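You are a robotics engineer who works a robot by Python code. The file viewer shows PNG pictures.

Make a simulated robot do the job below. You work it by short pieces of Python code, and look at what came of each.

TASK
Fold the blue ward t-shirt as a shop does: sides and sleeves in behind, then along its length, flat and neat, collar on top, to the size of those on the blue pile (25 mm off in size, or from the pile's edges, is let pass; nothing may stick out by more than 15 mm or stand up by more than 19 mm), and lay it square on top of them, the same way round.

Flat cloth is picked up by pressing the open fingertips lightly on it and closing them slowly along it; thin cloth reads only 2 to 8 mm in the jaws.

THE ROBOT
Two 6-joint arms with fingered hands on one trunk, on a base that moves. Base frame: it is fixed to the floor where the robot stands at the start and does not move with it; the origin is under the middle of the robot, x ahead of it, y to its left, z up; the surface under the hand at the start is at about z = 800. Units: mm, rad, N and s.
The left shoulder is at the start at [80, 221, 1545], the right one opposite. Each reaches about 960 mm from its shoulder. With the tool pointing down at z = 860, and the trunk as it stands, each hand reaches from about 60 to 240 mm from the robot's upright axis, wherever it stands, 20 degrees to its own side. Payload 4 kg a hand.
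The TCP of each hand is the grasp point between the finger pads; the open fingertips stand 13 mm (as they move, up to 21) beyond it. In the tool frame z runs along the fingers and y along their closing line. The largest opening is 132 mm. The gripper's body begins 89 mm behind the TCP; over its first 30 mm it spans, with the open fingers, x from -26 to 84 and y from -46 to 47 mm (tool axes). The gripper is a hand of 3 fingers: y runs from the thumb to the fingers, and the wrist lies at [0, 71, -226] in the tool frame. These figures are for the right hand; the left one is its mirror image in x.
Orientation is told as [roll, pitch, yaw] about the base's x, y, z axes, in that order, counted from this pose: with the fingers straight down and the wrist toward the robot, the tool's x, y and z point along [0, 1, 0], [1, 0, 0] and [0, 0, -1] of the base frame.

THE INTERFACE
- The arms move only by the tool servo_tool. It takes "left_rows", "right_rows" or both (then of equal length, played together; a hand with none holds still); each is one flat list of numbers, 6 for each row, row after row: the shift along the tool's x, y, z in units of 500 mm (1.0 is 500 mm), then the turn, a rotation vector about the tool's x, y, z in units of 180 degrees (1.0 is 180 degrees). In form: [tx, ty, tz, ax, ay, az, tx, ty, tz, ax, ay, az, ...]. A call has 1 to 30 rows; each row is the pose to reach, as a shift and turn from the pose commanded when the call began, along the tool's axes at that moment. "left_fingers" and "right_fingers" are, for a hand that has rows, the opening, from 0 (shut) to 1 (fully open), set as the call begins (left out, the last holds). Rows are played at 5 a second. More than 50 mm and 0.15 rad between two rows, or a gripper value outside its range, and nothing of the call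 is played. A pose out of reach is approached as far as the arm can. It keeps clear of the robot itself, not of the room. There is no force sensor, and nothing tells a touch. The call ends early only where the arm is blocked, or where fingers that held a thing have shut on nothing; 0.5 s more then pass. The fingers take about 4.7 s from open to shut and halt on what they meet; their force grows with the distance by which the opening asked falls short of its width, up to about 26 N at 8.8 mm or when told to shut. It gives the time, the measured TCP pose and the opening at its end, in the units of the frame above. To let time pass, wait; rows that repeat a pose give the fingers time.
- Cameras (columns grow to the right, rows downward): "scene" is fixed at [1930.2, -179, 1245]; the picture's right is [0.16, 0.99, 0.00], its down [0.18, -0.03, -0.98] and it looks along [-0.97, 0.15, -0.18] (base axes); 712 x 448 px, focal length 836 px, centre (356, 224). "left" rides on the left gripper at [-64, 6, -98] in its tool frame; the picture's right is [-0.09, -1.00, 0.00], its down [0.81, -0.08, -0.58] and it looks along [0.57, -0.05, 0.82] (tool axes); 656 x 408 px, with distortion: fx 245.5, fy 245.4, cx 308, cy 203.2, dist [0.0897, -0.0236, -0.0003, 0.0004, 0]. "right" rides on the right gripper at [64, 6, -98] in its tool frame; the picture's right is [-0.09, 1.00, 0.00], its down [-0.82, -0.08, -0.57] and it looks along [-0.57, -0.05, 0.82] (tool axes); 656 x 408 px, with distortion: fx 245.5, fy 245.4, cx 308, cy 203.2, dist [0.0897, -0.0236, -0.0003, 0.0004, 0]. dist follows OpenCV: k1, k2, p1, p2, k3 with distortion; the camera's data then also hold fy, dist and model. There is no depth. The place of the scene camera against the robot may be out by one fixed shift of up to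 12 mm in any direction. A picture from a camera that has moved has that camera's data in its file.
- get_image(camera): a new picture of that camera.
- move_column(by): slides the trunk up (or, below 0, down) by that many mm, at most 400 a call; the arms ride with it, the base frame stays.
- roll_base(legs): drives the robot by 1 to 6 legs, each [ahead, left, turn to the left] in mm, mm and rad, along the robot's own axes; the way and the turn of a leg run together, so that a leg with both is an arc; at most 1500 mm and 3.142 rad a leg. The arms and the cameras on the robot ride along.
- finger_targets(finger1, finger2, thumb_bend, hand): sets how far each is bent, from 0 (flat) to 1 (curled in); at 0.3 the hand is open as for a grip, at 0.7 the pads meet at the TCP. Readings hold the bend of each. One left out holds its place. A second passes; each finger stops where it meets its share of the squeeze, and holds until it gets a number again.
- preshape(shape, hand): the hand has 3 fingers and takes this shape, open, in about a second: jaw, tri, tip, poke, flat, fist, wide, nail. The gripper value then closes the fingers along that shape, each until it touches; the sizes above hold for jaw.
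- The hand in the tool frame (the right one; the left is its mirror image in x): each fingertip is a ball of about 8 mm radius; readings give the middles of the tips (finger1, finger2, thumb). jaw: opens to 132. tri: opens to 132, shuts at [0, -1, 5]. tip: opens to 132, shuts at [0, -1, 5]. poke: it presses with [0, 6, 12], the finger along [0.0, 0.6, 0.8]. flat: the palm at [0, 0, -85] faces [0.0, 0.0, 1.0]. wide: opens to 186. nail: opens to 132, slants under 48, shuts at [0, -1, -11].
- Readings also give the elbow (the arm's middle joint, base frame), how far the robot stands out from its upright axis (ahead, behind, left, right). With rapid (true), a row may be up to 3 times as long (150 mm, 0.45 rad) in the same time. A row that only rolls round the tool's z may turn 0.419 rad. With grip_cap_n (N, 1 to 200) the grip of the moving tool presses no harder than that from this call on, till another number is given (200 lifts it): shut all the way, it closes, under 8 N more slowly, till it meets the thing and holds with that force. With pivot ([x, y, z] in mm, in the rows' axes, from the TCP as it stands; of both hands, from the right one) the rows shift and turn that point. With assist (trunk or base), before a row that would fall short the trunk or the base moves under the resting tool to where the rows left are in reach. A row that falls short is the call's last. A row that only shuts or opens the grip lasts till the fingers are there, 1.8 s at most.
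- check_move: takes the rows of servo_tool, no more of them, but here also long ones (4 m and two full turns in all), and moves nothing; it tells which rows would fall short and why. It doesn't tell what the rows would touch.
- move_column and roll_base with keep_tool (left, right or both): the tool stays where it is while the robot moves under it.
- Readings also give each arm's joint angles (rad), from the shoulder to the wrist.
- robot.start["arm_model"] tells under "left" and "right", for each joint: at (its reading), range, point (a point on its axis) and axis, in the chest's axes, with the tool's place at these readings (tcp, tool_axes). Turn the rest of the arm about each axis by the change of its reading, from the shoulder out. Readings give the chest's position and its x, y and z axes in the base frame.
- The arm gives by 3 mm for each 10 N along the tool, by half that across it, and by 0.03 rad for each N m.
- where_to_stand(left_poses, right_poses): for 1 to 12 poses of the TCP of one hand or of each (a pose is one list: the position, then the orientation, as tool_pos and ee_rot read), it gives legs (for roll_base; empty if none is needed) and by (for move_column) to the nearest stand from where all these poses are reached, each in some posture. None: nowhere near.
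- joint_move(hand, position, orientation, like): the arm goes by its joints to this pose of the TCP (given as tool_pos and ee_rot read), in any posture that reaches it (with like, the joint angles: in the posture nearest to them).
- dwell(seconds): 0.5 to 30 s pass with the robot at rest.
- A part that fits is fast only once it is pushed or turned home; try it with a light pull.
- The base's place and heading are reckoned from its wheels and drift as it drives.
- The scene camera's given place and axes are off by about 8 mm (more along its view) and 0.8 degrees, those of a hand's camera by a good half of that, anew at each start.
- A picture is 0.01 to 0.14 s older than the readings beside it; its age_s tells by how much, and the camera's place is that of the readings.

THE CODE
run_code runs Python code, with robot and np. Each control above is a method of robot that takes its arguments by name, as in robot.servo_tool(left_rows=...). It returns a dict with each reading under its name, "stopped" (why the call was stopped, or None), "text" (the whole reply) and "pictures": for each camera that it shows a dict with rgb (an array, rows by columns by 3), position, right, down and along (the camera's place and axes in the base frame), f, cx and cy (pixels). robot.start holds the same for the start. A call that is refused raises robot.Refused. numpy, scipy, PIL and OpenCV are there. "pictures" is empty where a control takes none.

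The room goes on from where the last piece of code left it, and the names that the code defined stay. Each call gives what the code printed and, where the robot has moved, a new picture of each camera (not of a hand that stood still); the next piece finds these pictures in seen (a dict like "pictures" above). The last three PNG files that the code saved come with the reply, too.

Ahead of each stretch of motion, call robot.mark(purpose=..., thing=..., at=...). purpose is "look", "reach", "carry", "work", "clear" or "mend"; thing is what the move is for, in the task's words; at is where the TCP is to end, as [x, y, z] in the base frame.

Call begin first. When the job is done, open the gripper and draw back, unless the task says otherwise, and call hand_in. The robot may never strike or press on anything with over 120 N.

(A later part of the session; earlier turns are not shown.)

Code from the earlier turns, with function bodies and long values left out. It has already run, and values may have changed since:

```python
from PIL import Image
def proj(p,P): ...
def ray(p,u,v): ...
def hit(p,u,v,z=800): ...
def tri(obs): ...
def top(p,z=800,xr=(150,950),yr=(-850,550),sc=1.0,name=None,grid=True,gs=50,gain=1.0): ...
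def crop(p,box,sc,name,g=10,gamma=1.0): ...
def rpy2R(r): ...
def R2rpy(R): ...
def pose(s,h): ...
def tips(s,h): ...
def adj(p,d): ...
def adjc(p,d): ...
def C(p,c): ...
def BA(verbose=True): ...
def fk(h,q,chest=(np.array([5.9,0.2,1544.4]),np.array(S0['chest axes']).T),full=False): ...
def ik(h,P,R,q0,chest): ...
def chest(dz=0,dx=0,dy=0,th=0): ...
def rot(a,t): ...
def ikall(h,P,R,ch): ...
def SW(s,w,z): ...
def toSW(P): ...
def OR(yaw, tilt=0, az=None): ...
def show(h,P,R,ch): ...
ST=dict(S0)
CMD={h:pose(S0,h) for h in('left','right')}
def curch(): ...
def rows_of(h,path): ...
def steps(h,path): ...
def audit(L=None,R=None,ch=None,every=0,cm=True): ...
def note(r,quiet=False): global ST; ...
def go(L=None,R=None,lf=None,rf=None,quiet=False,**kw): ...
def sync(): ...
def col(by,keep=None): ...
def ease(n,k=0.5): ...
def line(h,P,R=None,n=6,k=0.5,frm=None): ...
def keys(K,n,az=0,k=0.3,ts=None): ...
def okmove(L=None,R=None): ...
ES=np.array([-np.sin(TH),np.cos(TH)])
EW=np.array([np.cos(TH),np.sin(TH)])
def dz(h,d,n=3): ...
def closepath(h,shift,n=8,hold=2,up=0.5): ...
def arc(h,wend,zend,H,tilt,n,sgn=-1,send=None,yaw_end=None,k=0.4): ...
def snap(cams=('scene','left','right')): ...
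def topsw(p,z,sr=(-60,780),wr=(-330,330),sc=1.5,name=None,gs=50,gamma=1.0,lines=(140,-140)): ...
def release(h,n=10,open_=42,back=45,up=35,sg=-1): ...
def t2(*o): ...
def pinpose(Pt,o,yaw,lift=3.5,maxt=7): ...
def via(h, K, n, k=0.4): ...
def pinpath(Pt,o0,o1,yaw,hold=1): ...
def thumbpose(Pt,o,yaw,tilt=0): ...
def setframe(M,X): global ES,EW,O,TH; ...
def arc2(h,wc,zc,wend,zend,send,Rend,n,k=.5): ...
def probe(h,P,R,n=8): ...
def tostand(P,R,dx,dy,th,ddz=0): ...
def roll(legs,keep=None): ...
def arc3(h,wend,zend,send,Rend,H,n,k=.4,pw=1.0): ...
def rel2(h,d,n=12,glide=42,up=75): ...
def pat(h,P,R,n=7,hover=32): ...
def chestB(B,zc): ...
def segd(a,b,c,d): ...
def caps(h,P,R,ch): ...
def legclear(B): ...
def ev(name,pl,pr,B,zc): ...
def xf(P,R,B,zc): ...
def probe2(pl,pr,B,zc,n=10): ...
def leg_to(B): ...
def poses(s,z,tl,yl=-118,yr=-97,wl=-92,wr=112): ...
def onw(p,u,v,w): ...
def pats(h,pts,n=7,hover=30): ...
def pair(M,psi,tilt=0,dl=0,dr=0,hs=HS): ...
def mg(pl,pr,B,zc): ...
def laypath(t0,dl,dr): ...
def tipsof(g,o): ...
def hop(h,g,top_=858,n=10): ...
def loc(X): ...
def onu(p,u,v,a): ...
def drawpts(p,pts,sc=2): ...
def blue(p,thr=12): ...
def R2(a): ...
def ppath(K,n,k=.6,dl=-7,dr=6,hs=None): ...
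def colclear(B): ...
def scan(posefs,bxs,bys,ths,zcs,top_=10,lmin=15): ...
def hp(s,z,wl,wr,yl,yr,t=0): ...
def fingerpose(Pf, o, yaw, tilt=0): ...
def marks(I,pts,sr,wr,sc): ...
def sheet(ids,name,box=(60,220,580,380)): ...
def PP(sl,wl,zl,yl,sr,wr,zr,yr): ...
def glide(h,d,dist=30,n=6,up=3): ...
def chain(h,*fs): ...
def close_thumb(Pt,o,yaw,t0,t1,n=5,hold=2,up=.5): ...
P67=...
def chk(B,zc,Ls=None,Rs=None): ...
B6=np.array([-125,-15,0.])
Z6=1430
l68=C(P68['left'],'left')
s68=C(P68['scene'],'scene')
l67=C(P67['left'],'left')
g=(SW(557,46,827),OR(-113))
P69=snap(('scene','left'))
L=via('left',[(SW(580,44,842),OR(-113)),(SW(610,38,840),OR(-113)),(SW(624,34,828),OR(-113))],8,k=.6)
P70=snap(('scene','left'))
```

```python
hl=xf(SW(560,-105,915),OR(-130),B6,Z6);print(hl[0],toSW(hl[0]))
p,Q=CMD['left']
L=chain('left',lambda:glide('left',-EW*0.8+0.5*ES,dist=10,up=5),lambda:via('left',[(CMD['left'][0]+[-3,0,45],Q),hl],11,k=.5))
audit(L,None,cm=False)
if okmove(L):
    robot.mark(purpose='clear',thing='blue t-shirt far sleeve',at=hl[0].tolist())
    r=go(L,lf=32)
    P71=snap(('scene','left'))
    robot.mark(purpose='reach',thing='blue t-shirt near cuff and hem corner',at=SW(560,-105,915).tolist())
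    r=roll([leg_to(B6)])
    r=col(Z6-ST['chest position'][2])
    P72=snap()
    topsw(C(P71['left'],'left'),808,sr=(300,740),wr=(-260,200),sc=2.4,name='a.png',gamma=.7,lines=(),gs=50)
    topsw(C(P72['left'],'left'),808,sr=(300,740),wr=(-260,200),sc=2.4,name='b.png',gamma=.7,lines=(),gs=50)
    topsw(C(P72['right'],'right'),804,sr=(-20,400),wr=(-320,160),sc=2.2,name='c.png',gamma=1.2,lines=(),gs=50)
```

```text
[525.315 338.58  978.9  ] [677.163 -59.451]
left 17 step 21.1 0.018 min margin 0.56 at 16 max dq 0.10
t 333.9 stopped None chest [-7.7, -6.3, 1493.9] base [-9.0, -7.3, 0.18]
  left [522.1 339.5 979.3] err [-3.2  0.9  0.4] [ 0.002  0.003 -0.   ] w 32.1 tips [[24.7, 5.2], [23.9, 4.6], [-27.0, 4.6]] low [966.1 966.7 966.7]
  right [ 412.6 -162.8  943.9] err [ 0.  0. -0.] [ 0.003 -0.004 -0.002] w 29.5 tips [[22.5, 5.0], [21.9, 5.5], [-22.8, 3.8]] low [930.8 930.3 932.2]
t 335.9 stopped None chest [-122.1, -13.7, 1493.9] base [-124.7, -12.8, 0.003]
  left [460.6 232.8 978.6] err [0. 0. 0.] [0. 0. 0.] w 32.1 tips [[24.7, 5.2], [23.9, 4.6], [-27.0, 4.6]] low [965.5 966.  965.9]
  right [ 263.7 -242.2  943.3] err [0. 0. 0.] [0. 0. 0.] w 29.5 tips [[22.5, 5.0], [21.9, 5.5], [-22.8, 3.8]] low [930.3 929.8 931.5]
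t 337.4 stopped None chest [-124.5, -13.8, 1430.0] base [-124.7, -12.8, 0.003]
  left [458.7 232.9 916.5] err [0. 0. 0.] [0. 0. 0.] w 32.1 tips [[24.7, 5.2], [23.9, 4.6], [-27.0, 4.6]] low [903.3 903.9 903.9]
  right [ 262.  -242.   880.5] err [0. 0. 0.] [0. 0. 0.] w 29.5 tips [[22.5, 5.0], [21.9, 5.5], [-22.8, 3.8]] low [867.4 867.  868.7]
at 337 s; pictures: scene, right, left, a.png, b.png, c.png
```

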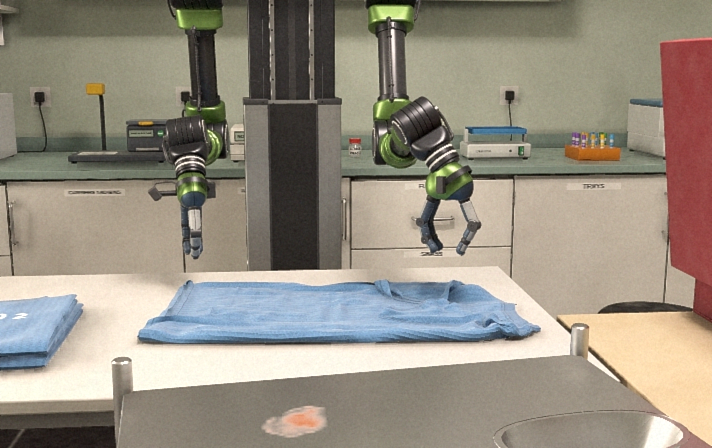

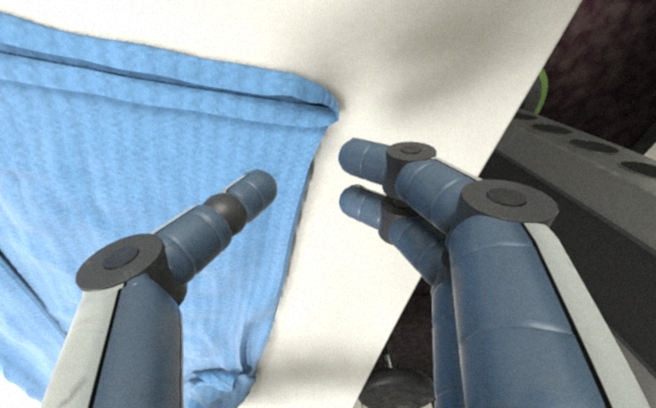

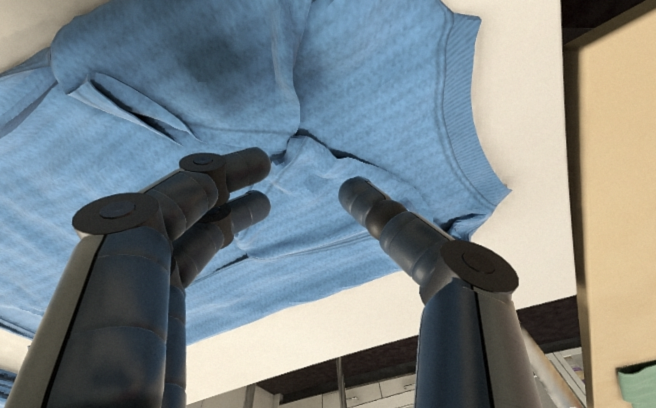

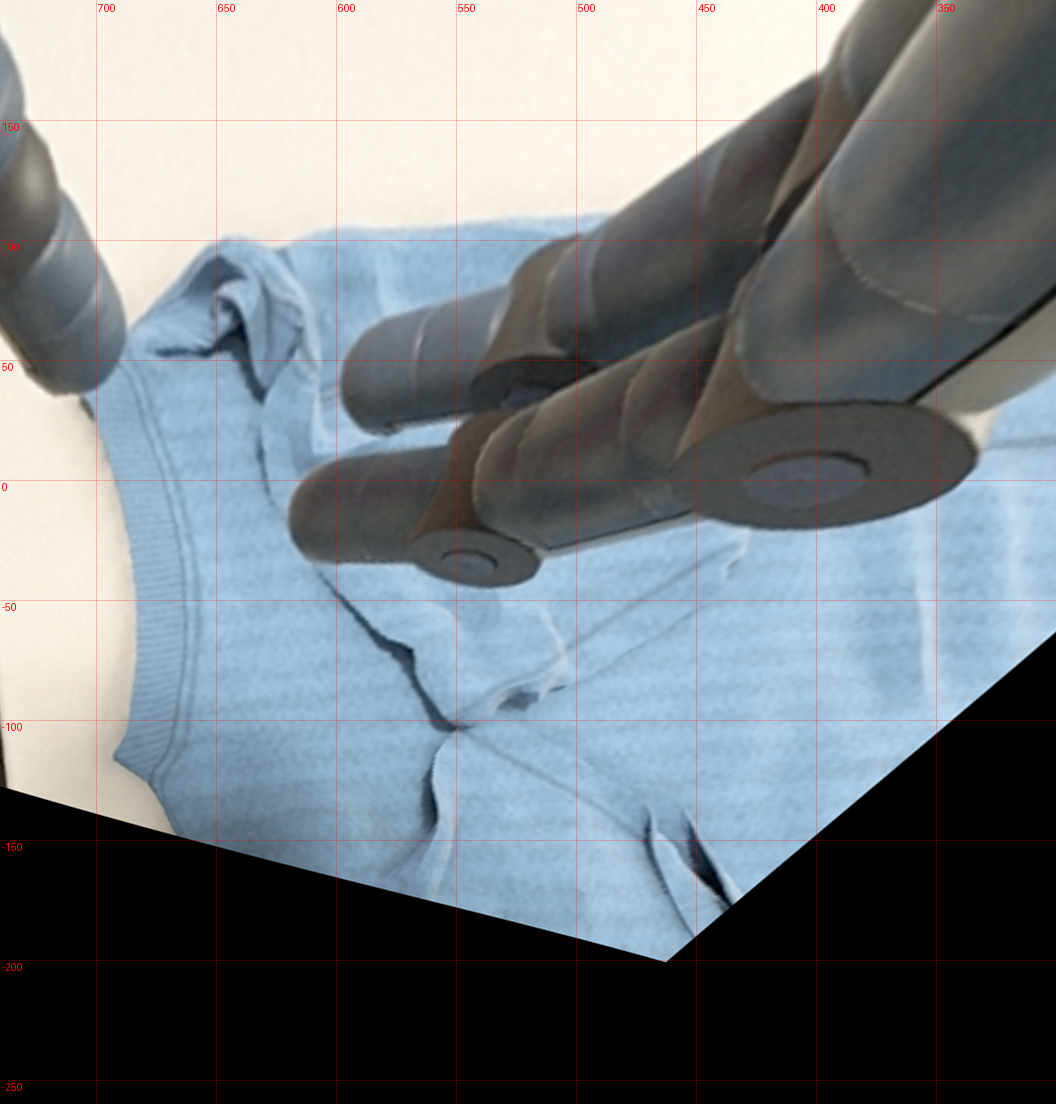

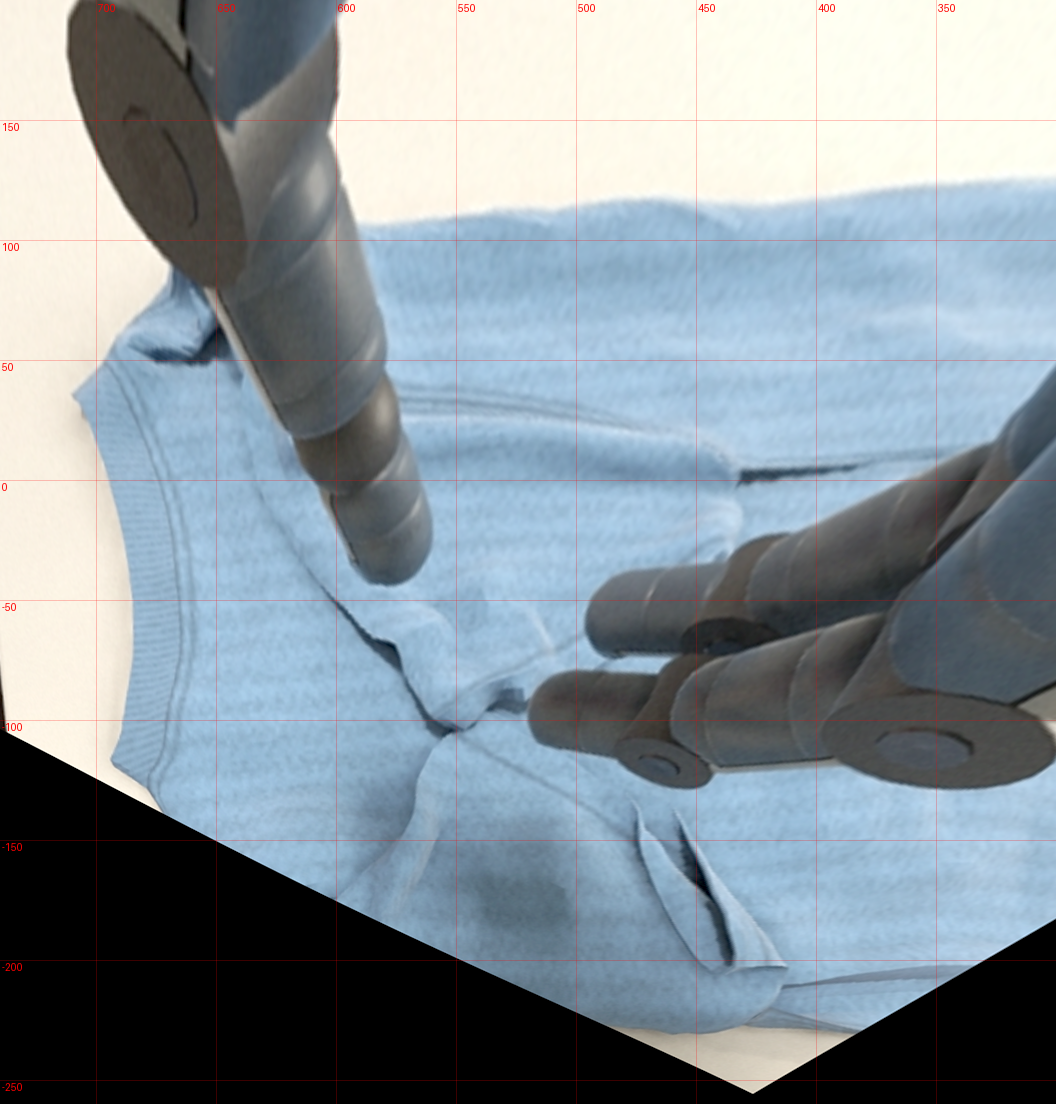

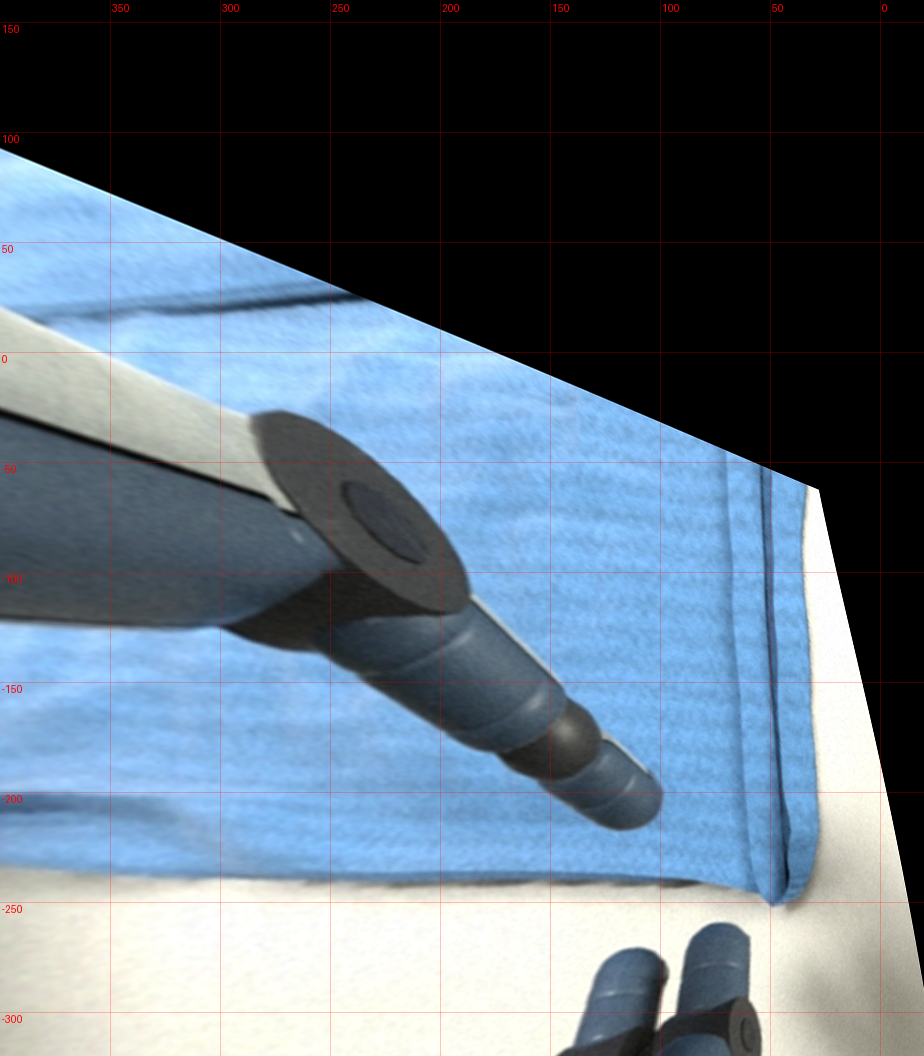

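```python
l71=C(P71['left'],'left');l72=C(P72['left'],'left')
gL=fingerpose(SW(530,-139,812.5),34,-123,-2)
gR=thumbpose(SW(70,-209,810),36,-178,-1)
print(tipsof(gL,34),tipsof(gR,36))
L=line('left',gL[0]+[0,0,42],gL[1],n=5,k=.6);R=line('right',gR[0]+[0,0,25],gR[1],n=5,k=.6)
if okmove(L+[gL],R+[gR]):
    r=go(L,R,lf=34,rf=36)
    P73=snap()
    I=topsw(C(P73['left'],'left'),808,sr=(440,680),wr=(-240,-40),sc=4,gamma=.7,lines=(),gs=20)
    marks(I,[t[0] for t in tipsof(gL,34)],(440,680),(-240,-40),4).save('a.png')
    I=topsw(C(P73['right'],'right'),804,sr=(0,200),wr=(-300,-140),sc=4,gamma=1.2,lines=(),gs=20)
    marks(I,[t[0] for t in tipsof(gR,36)],(0,200),(-300,-140),4).save('b.png')
```

```text
[([525.1, -128.1], np.float64(804.5)), ([534.9, -149.9], np.float64(804.5)), ([576.4, -118.0], np.float64(807.3))] [([48.4, -258.8], np.float64(800.1)), ([72.0, -263.3], np.float64(800.1)), ([70.0, -209.0], np.float64(802.0))]
right hand would fall short: row 5, 6 (row 5: joint 6 at its end (1 is at the shoulder); short by 6.0 mm and 0.017 rad; the last pose is in reach with the trunk moved by 100.0 mm; with assist the robot looks for a place from which the rows are in reach)
left fingertips at the last pose, as now bent (base frame): [[415.0, 212.0, 812.0], [435.0, 199.0, 812.0], [453.0, 247.0, 815.0]]
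right fingertips at the last pose, as now bent (base frame): [[237.0, -253.0, 808.0], [237.0, -229.0, 808.0], [282.0, -240.0, 810.0]]
at 337 s; pictures: scene
```

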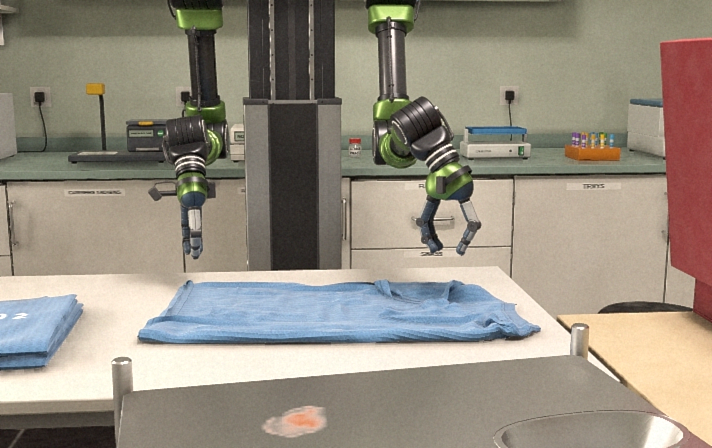

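```python
gR=thumbpose(SW(74,-210,810),36,-170,0.7)
print(tipsof(gR,36))
L=line('left',gL[0]+[0,0,42],gL[1],n=5,k=.6);R=line('right',gR[0]+[0,0,25],gR[1],n=5,k=.6)
if okmove(L+[gL],R+[gR]):
    r=go(L,R,lf=34,rf=36)
    P73=snap()
    I=topsw(C(P73['left'],'left'),808,sr=(440,680),wr=(-240,-40),sc=4,gamma=.7,lines=(),gs=20)
    marks(I,[t[0] for t in tipsof(gL,34)],(440,680),(-240,-40),4).save('a.png')
    I=topsw(C(P73['right'],'right'),804,sr=(0,200),wr=(-300,-140),sc=4,gamma=1.2,lines=(),gs=20)
    marks(I,[t[0] for t in tipsof(gR,36)],(0,200),(-300,-140),4).save('b.png')
```

```text
[([45.7, -256.4], np.float64(801.6)), ([68.4, -264.1], np.float64(801.6)), ([74.0, -210.0], np.float64(802.0))]
t 339.0 stopped None chest [-124.5, -13.8, 1430.1] base [-124.7, -12.8, 0.003]
  left [438.4 225.7 859.7] err [ 0.4 -0.2 -0.9] [ 0.004 -0.    -0.   ] w 33.7 tips [[26.0, 4.8], [24.9, 4.9], [-27.0, 4.6]] low [845.9 845.8 848.1]
  right [ 259.5 -240.3  838.8] err [ 0.6 -0.7 -0.7] [-0.002 -0.002  0.   ] w 36.9 tips [[25.3, 5.2], [26.4, 5.6], [-27.2, 3.9]] low [825.9 825.5 826.6]
at 339 s; pictures: scene, right, left, a.png, b.png
```

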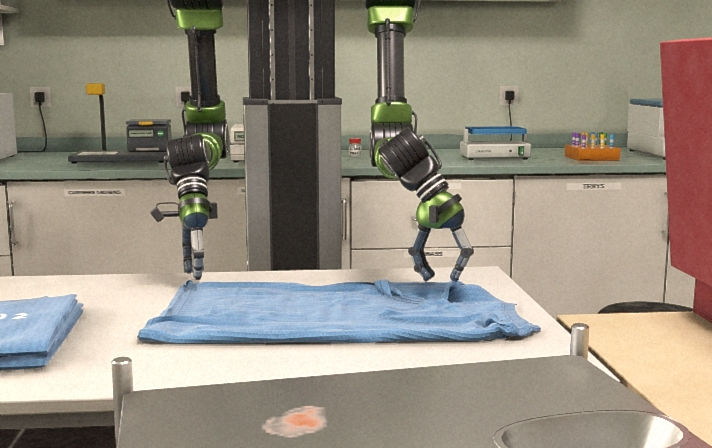

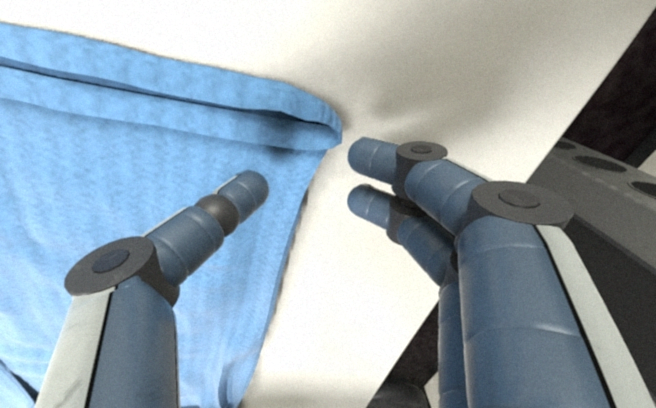

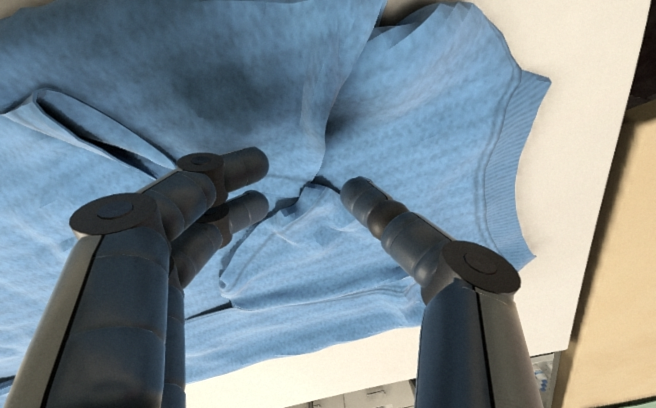

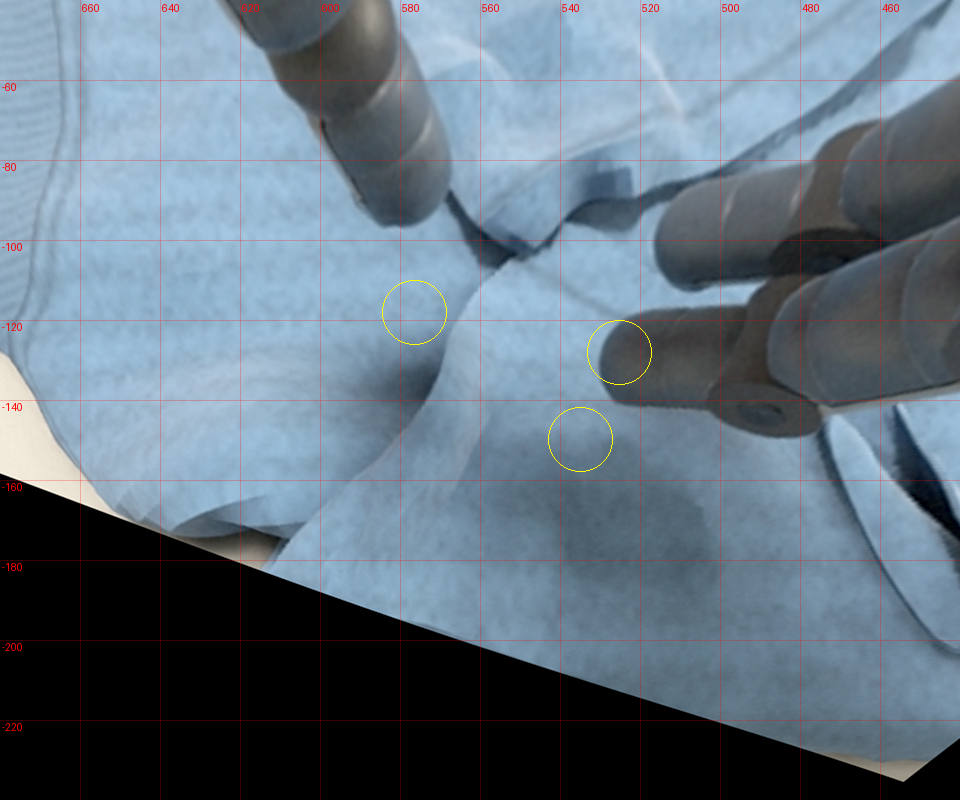

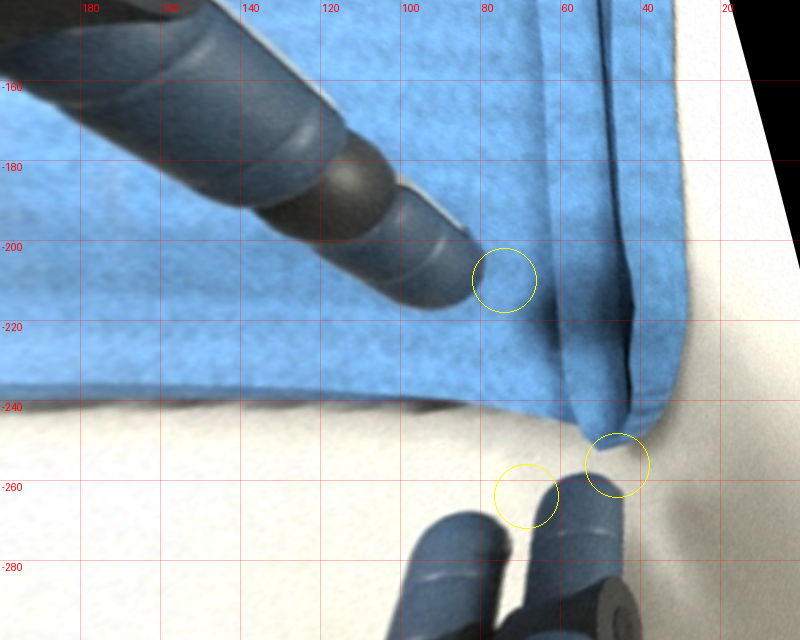

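```python
gL=fingerpose(SW(532,-139,812.6),34,-123,-0.7)
gR=thumbpose(SW(74,-212,810),36,-170,0.7)
print(tipsof(gL,34))
robot.mark(purpose='reach',thing='blue t-shirt near sleeve and hem corner',at=gL[0].tolist())
r=go(line('left',*gL,n=5,k=.8),line('right',*gR,n=5,k=.8))
r=go(closepath('left',17,n=6,hold=1),closepath('right',-18,n=6,hold=1),lf=0,rf=0)
P74=snap()
```

```text
[([527.1, -128.1], np.float64(804.6)), ([536.9, -149.9], np.float64(804.6)), ([578.5, -118.0], np.float64(806.2))]
t 340.4 stopped None chest [-125.5, -13.9, 1430.2] base [-124.7, -12.8, 0.003]
  left [438.5 227.7 818.7] err [ 0.2 -0.3  0.6] [-0.002 -0.002 -0.   ] w 34.1 tips [[26.0, 4.8], [24.9, 4.9], [-27.0, 4.6]] low [805.6 805.5 806.4]
  right [ 257.5 -239.8  815.5] err [ 0.6 -0.5  1. ] [-0.001 -0.007 -0.002] w 37.3 tips [[25.3, 5.2], [26.4, 5.6], [-27.2, 3.9]] low [802.5 802.  803.5]
t 342.5 stopped None chest [-125.6, -13.9, 1430.2] base [-124.7, -12.8, 0.003]
  left [428.9 213.5 819.5] err [-0.2 -0.2  0.9] [-0.002 -0.002 -0.   ] w 0.0 tips [[5.5, 6.0], [4.6, 7.5], [-10.5, 5.1]] low [805.4 804.  806.5]
  right [ 275.5 -236.   817.1] err [0.8 0.2 2.1] [-0.001 -0.007  0.   ] w 0.0 tips [[8.1, 7.6], [6.6, 6.6], [-8.8, 4.9]] low [801.6 802.5 804.2]
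at 343 s; pictures: scene, right, left
```

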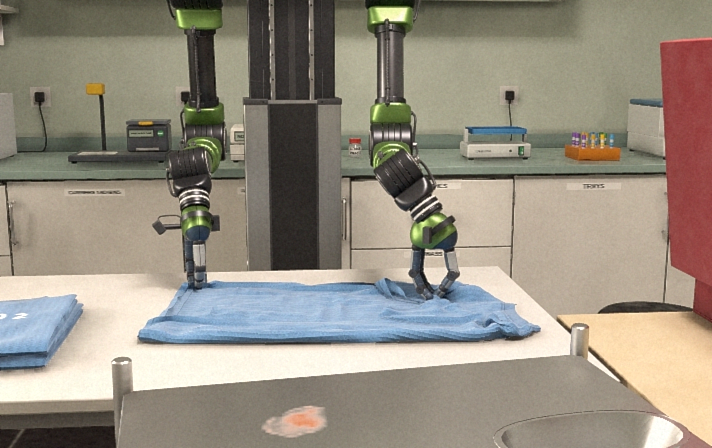

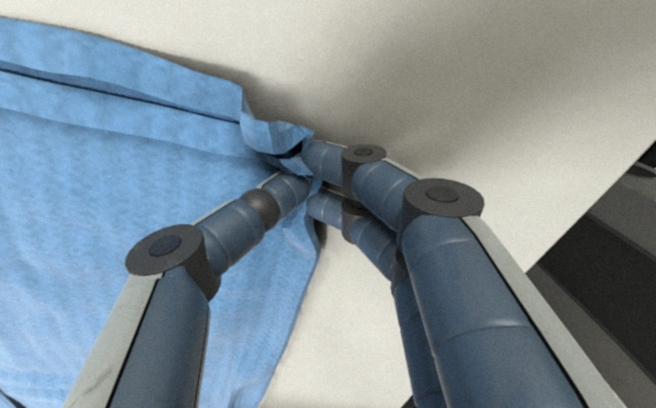

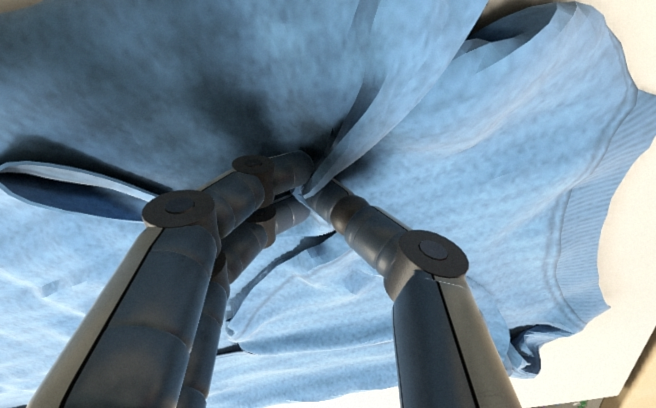

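```python
L=via('left',[(SW(535,-150,870),OR(-126)),(SW(520,-235,935),OR(-138)),(SW(508,-305,938),OR(-147)),(SW(502,-346,915),OR(-150))],16,k=.5)
R=line('right',SW(67,-228,828),OR(-168),n=16,k=.6)
audit(L,R,cm=False)
if okmove(L,R):
    robot.mark(purpose='mend',thing='blue t-shirt near sleeve: pull the shoulder straight',at=L[-1][0].tolist())
    r=go(L,R)
    P75=snap()
    crop(P75['scene'],(300,220,560,360),6,'a.png',g=0)
    topsw(C(P75['left'],'left'),806,sr=(300,740),wr=(-420,100),sc=2,name='b.png',gamma=.7,lines=(),gs=50)
```

```text
left 16 step 23.8 0.047 min margin 0.23 at 14 max dq 0.10
right 16 step 1.3 0.003 min margin 0.14 at 0 max dq 0.01
t 347.1 stopped None chest [-126.0, -13.6, 1430.0] base [-124.7, -12.8, 0.003]
  left [215.8 208.6 914.6] err [ 0.2 -0.1 -0.4] [ 0.002  0.001 -0.   ] w 0.0 tips [[3.8, 5.6], [3.8, 5.8], [-8.3, 4.7]] low [901.  900.8 901.9]
  right [ 266.5 -239.4  827.6] err [-0.1 -0.2 -0.4] [-0.002  0.002  0.   ] w 0.0 tips [[6.3, 6.9], [4.9, 5.1], [-8.9, 3.9]] low [812.7 814.5 815.7]
at 348 s; pictures: scene, right, left, a.png, b.png
```

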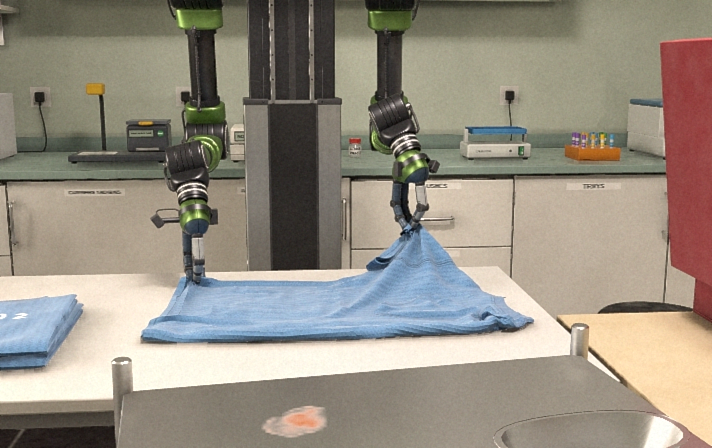

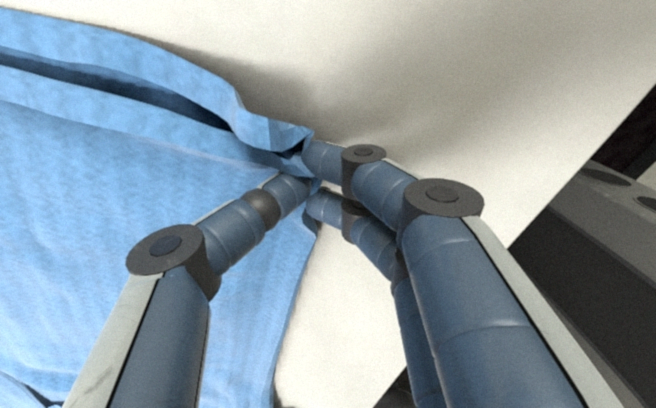

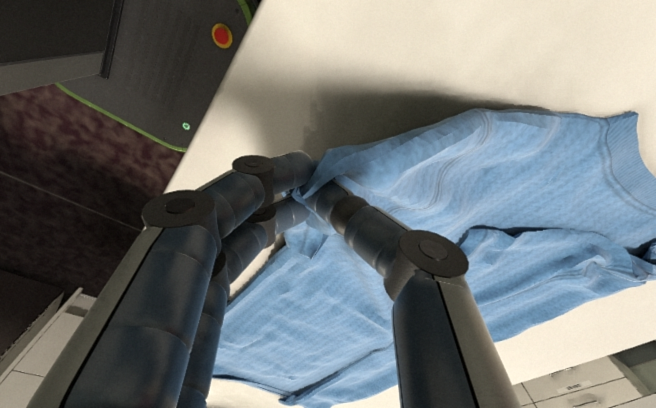

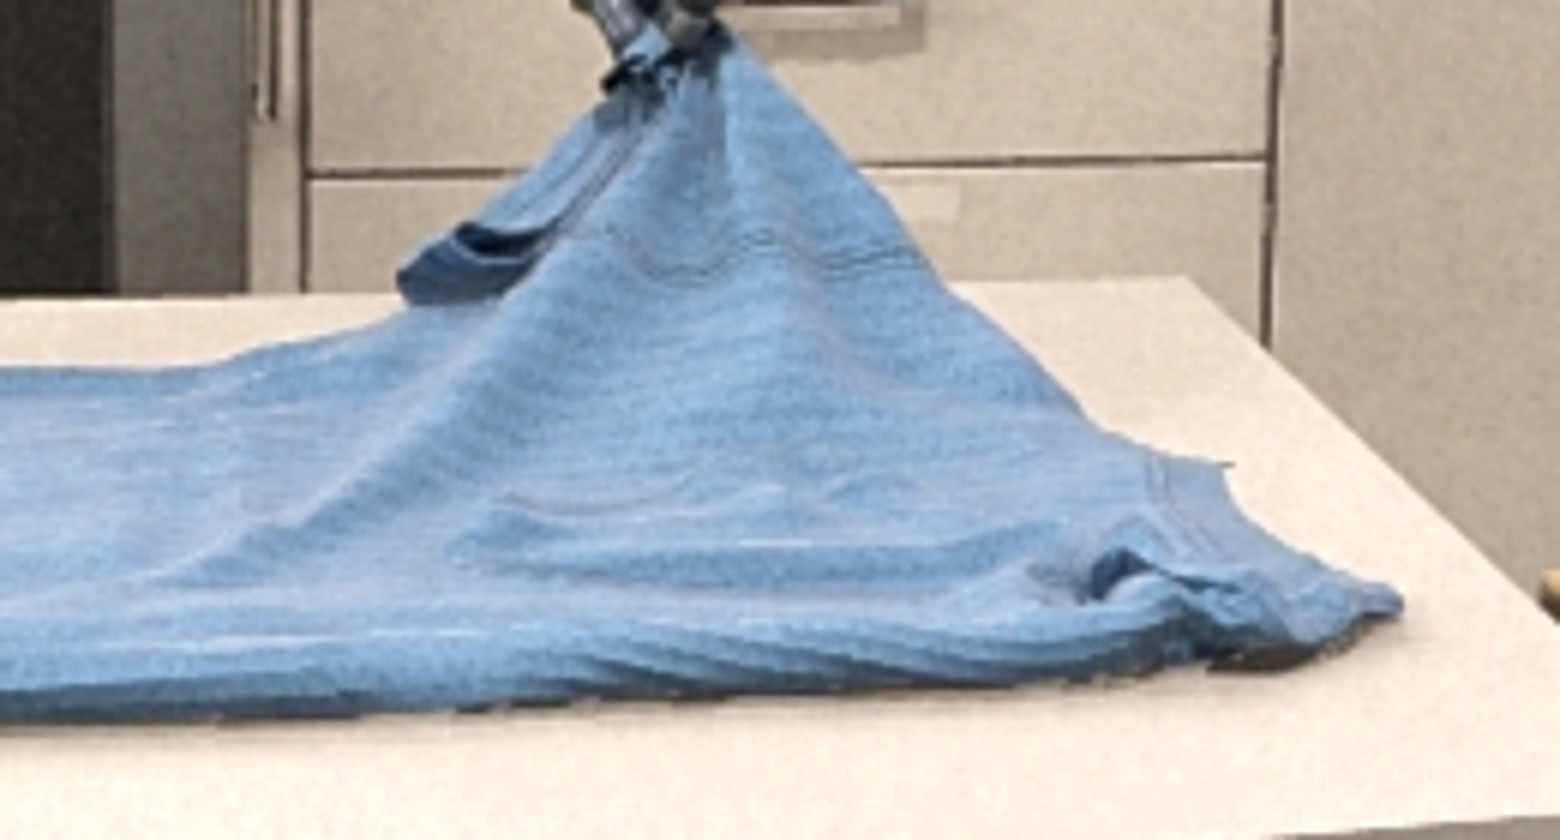

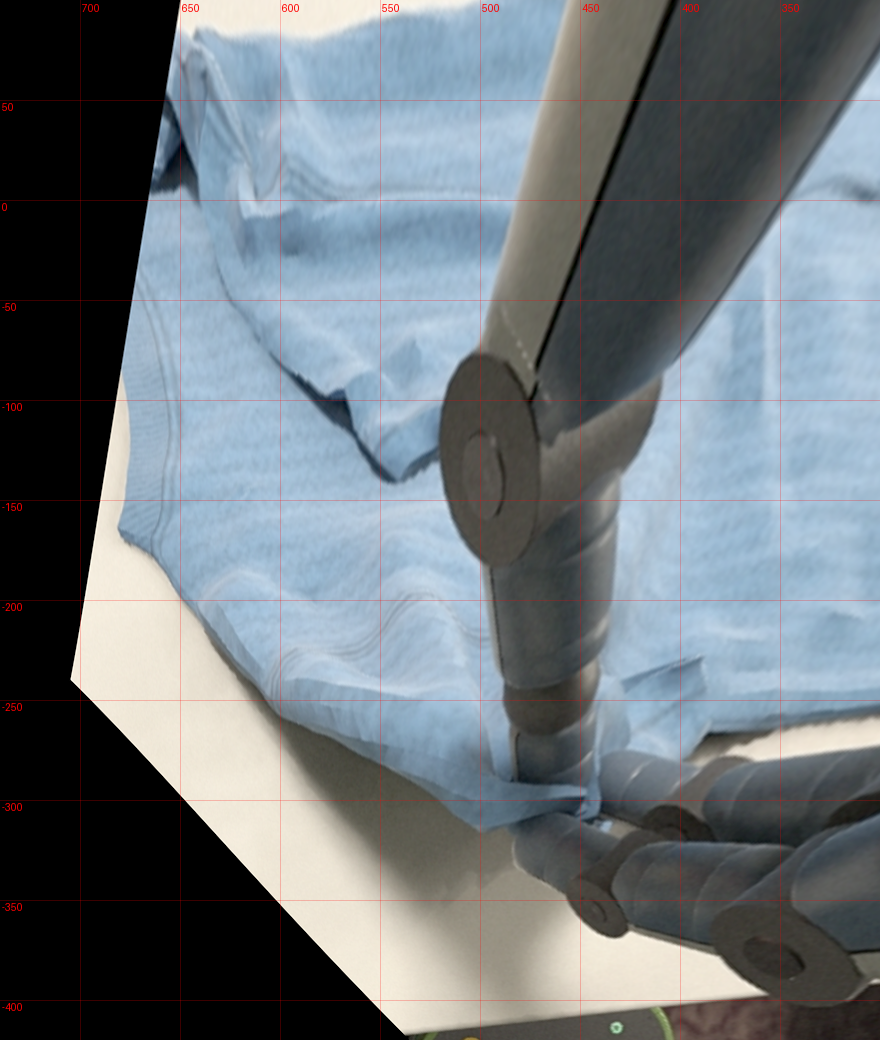

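```python
I=Image.new('RGB',(1520,1300))
I.paste(topsw(C(P72['scene'],'scene'),802,sr=(-20,740),wr=(-150,170),sc=2,gamma=.8,lines=()),(0,0))
I.paste(topsw(C(P75['scene'],'scene'),802,sr=(-20,740),wr=(-150,170),sc=2,gamma=.8,lines=()),(0,650))
I.save('a.png')
topsw(C(P75['left'],'left'),808,sr=(-20,740),wr=(-400,200),sc=1.8,name='b.png',gamma=.7,lines=(),gs=50)
```

```text
at 348 s; pictures: a.png, b.png
```

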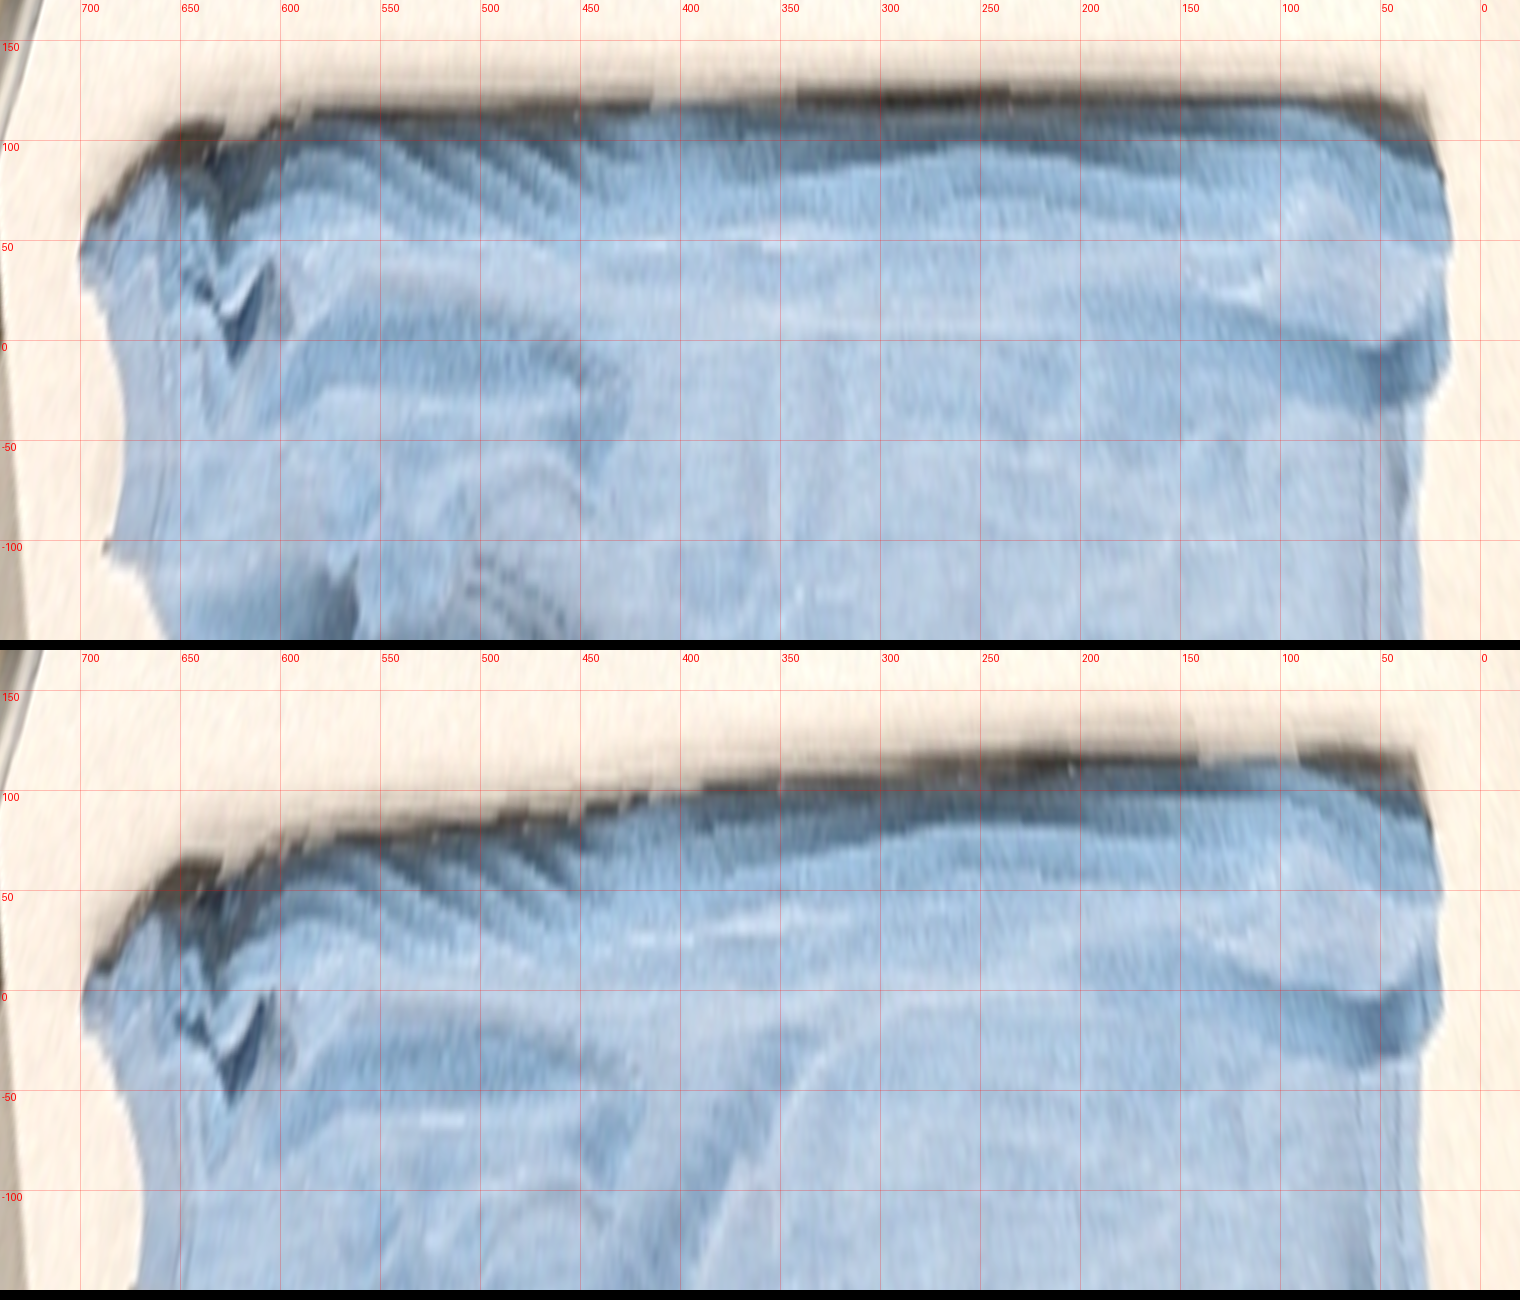

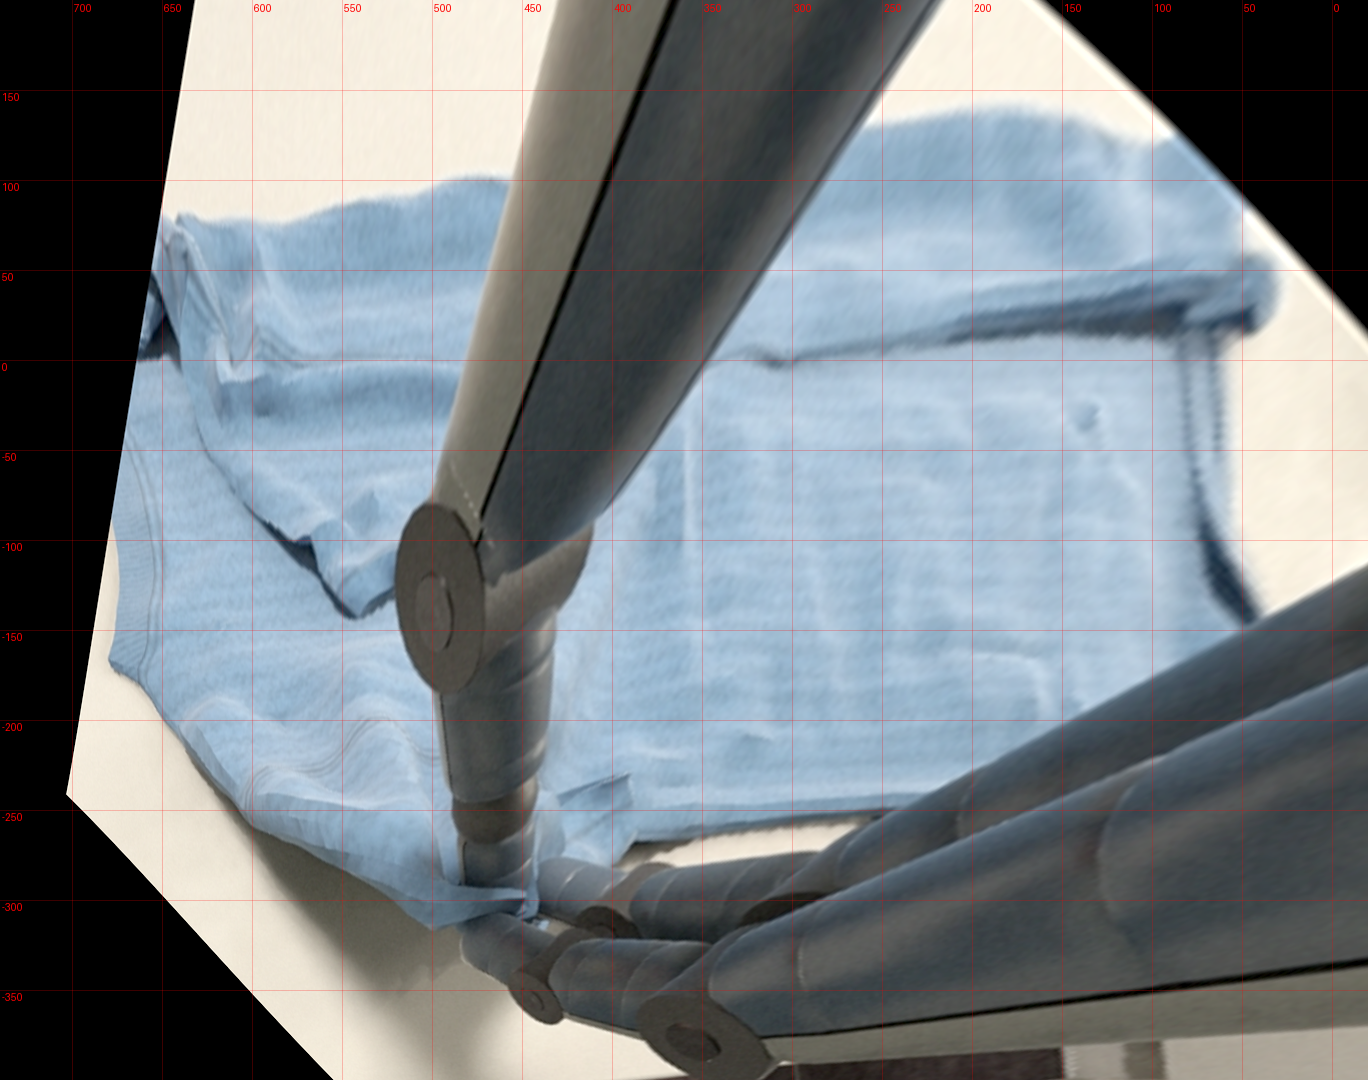

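```python
L=via('left',[(SW(492,-285,968),OR(-148)),(SW(498,-190,994),OR(-150)),(SW(510,-95,966),OR(-155)),(SW(520,-32,895),OR(-162)),(SW(524,-10,834),OR(-165))],23,k=.45)
R=via('right',[(SW(67,-208,858),OR(-165)),(SW(67,-180,877),OR(-164)),(SW(68,-146,884),OR(-164)),(SW(68,-108,873),OR(-166)),(SW(69,-82,850),OR(-168)),(SW(69,-73,823),OR(-170))],23,k=.45)
audit(L,R,cm=False)
if okmove(L,R):
    robot.mark(purpose='work',thing='blue t-shirt: fold the near side and sleeve in',at=L[-1][0].tolist())
    r=go(L,R)
    P76=snap()
    crop(P76['scene'],(60,170,600,400),3,'a.png',g=0)
    topsw(C(P76['left'],'left'),810,sr=(150,700),wr=(-260,160),sc=2.2,name='b.png',gamma=.7,lines=(),gs=50)
    topsw(C(P76['right'],'right'),808,sr=(-20,500),wr=(-260,160),sc=2.2,name='c.png',gamma=1.2,lines=(),gs=50)
```

```text
left 23 step 24.6 0.028 min margin 0.21 at 2 max dq 0.09
right 23 step 11.2 0.013 min margin 0.18 at 22 max dq 0.04
t 352.6 stopped None chest [-123.3, -13.8, 1430.1] base [-124.7, -12.8, 0.003]
  left [550.7 179.4 833.3] err [-0.4 -0.3 -0.7] [-0.003  0.002  0.004] w 0.0 tips [[3.8, 5.6], [3.8, 5.8], [-8.3, 4.7]] low [819.7 819.5 820.6]
  right [ 420.2 -261.1  823.3] err [ 0.1 -0.5  0.3] [-0.002 -0.     0.002] w 0.0 tips [[6.3, 6.9], [4.9, 5.1], [-8.9, 3.9]] low [808.4 810.2 811.4]
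at 353 s; pictures: scene, right, left, a.png, b.png, c.png
```

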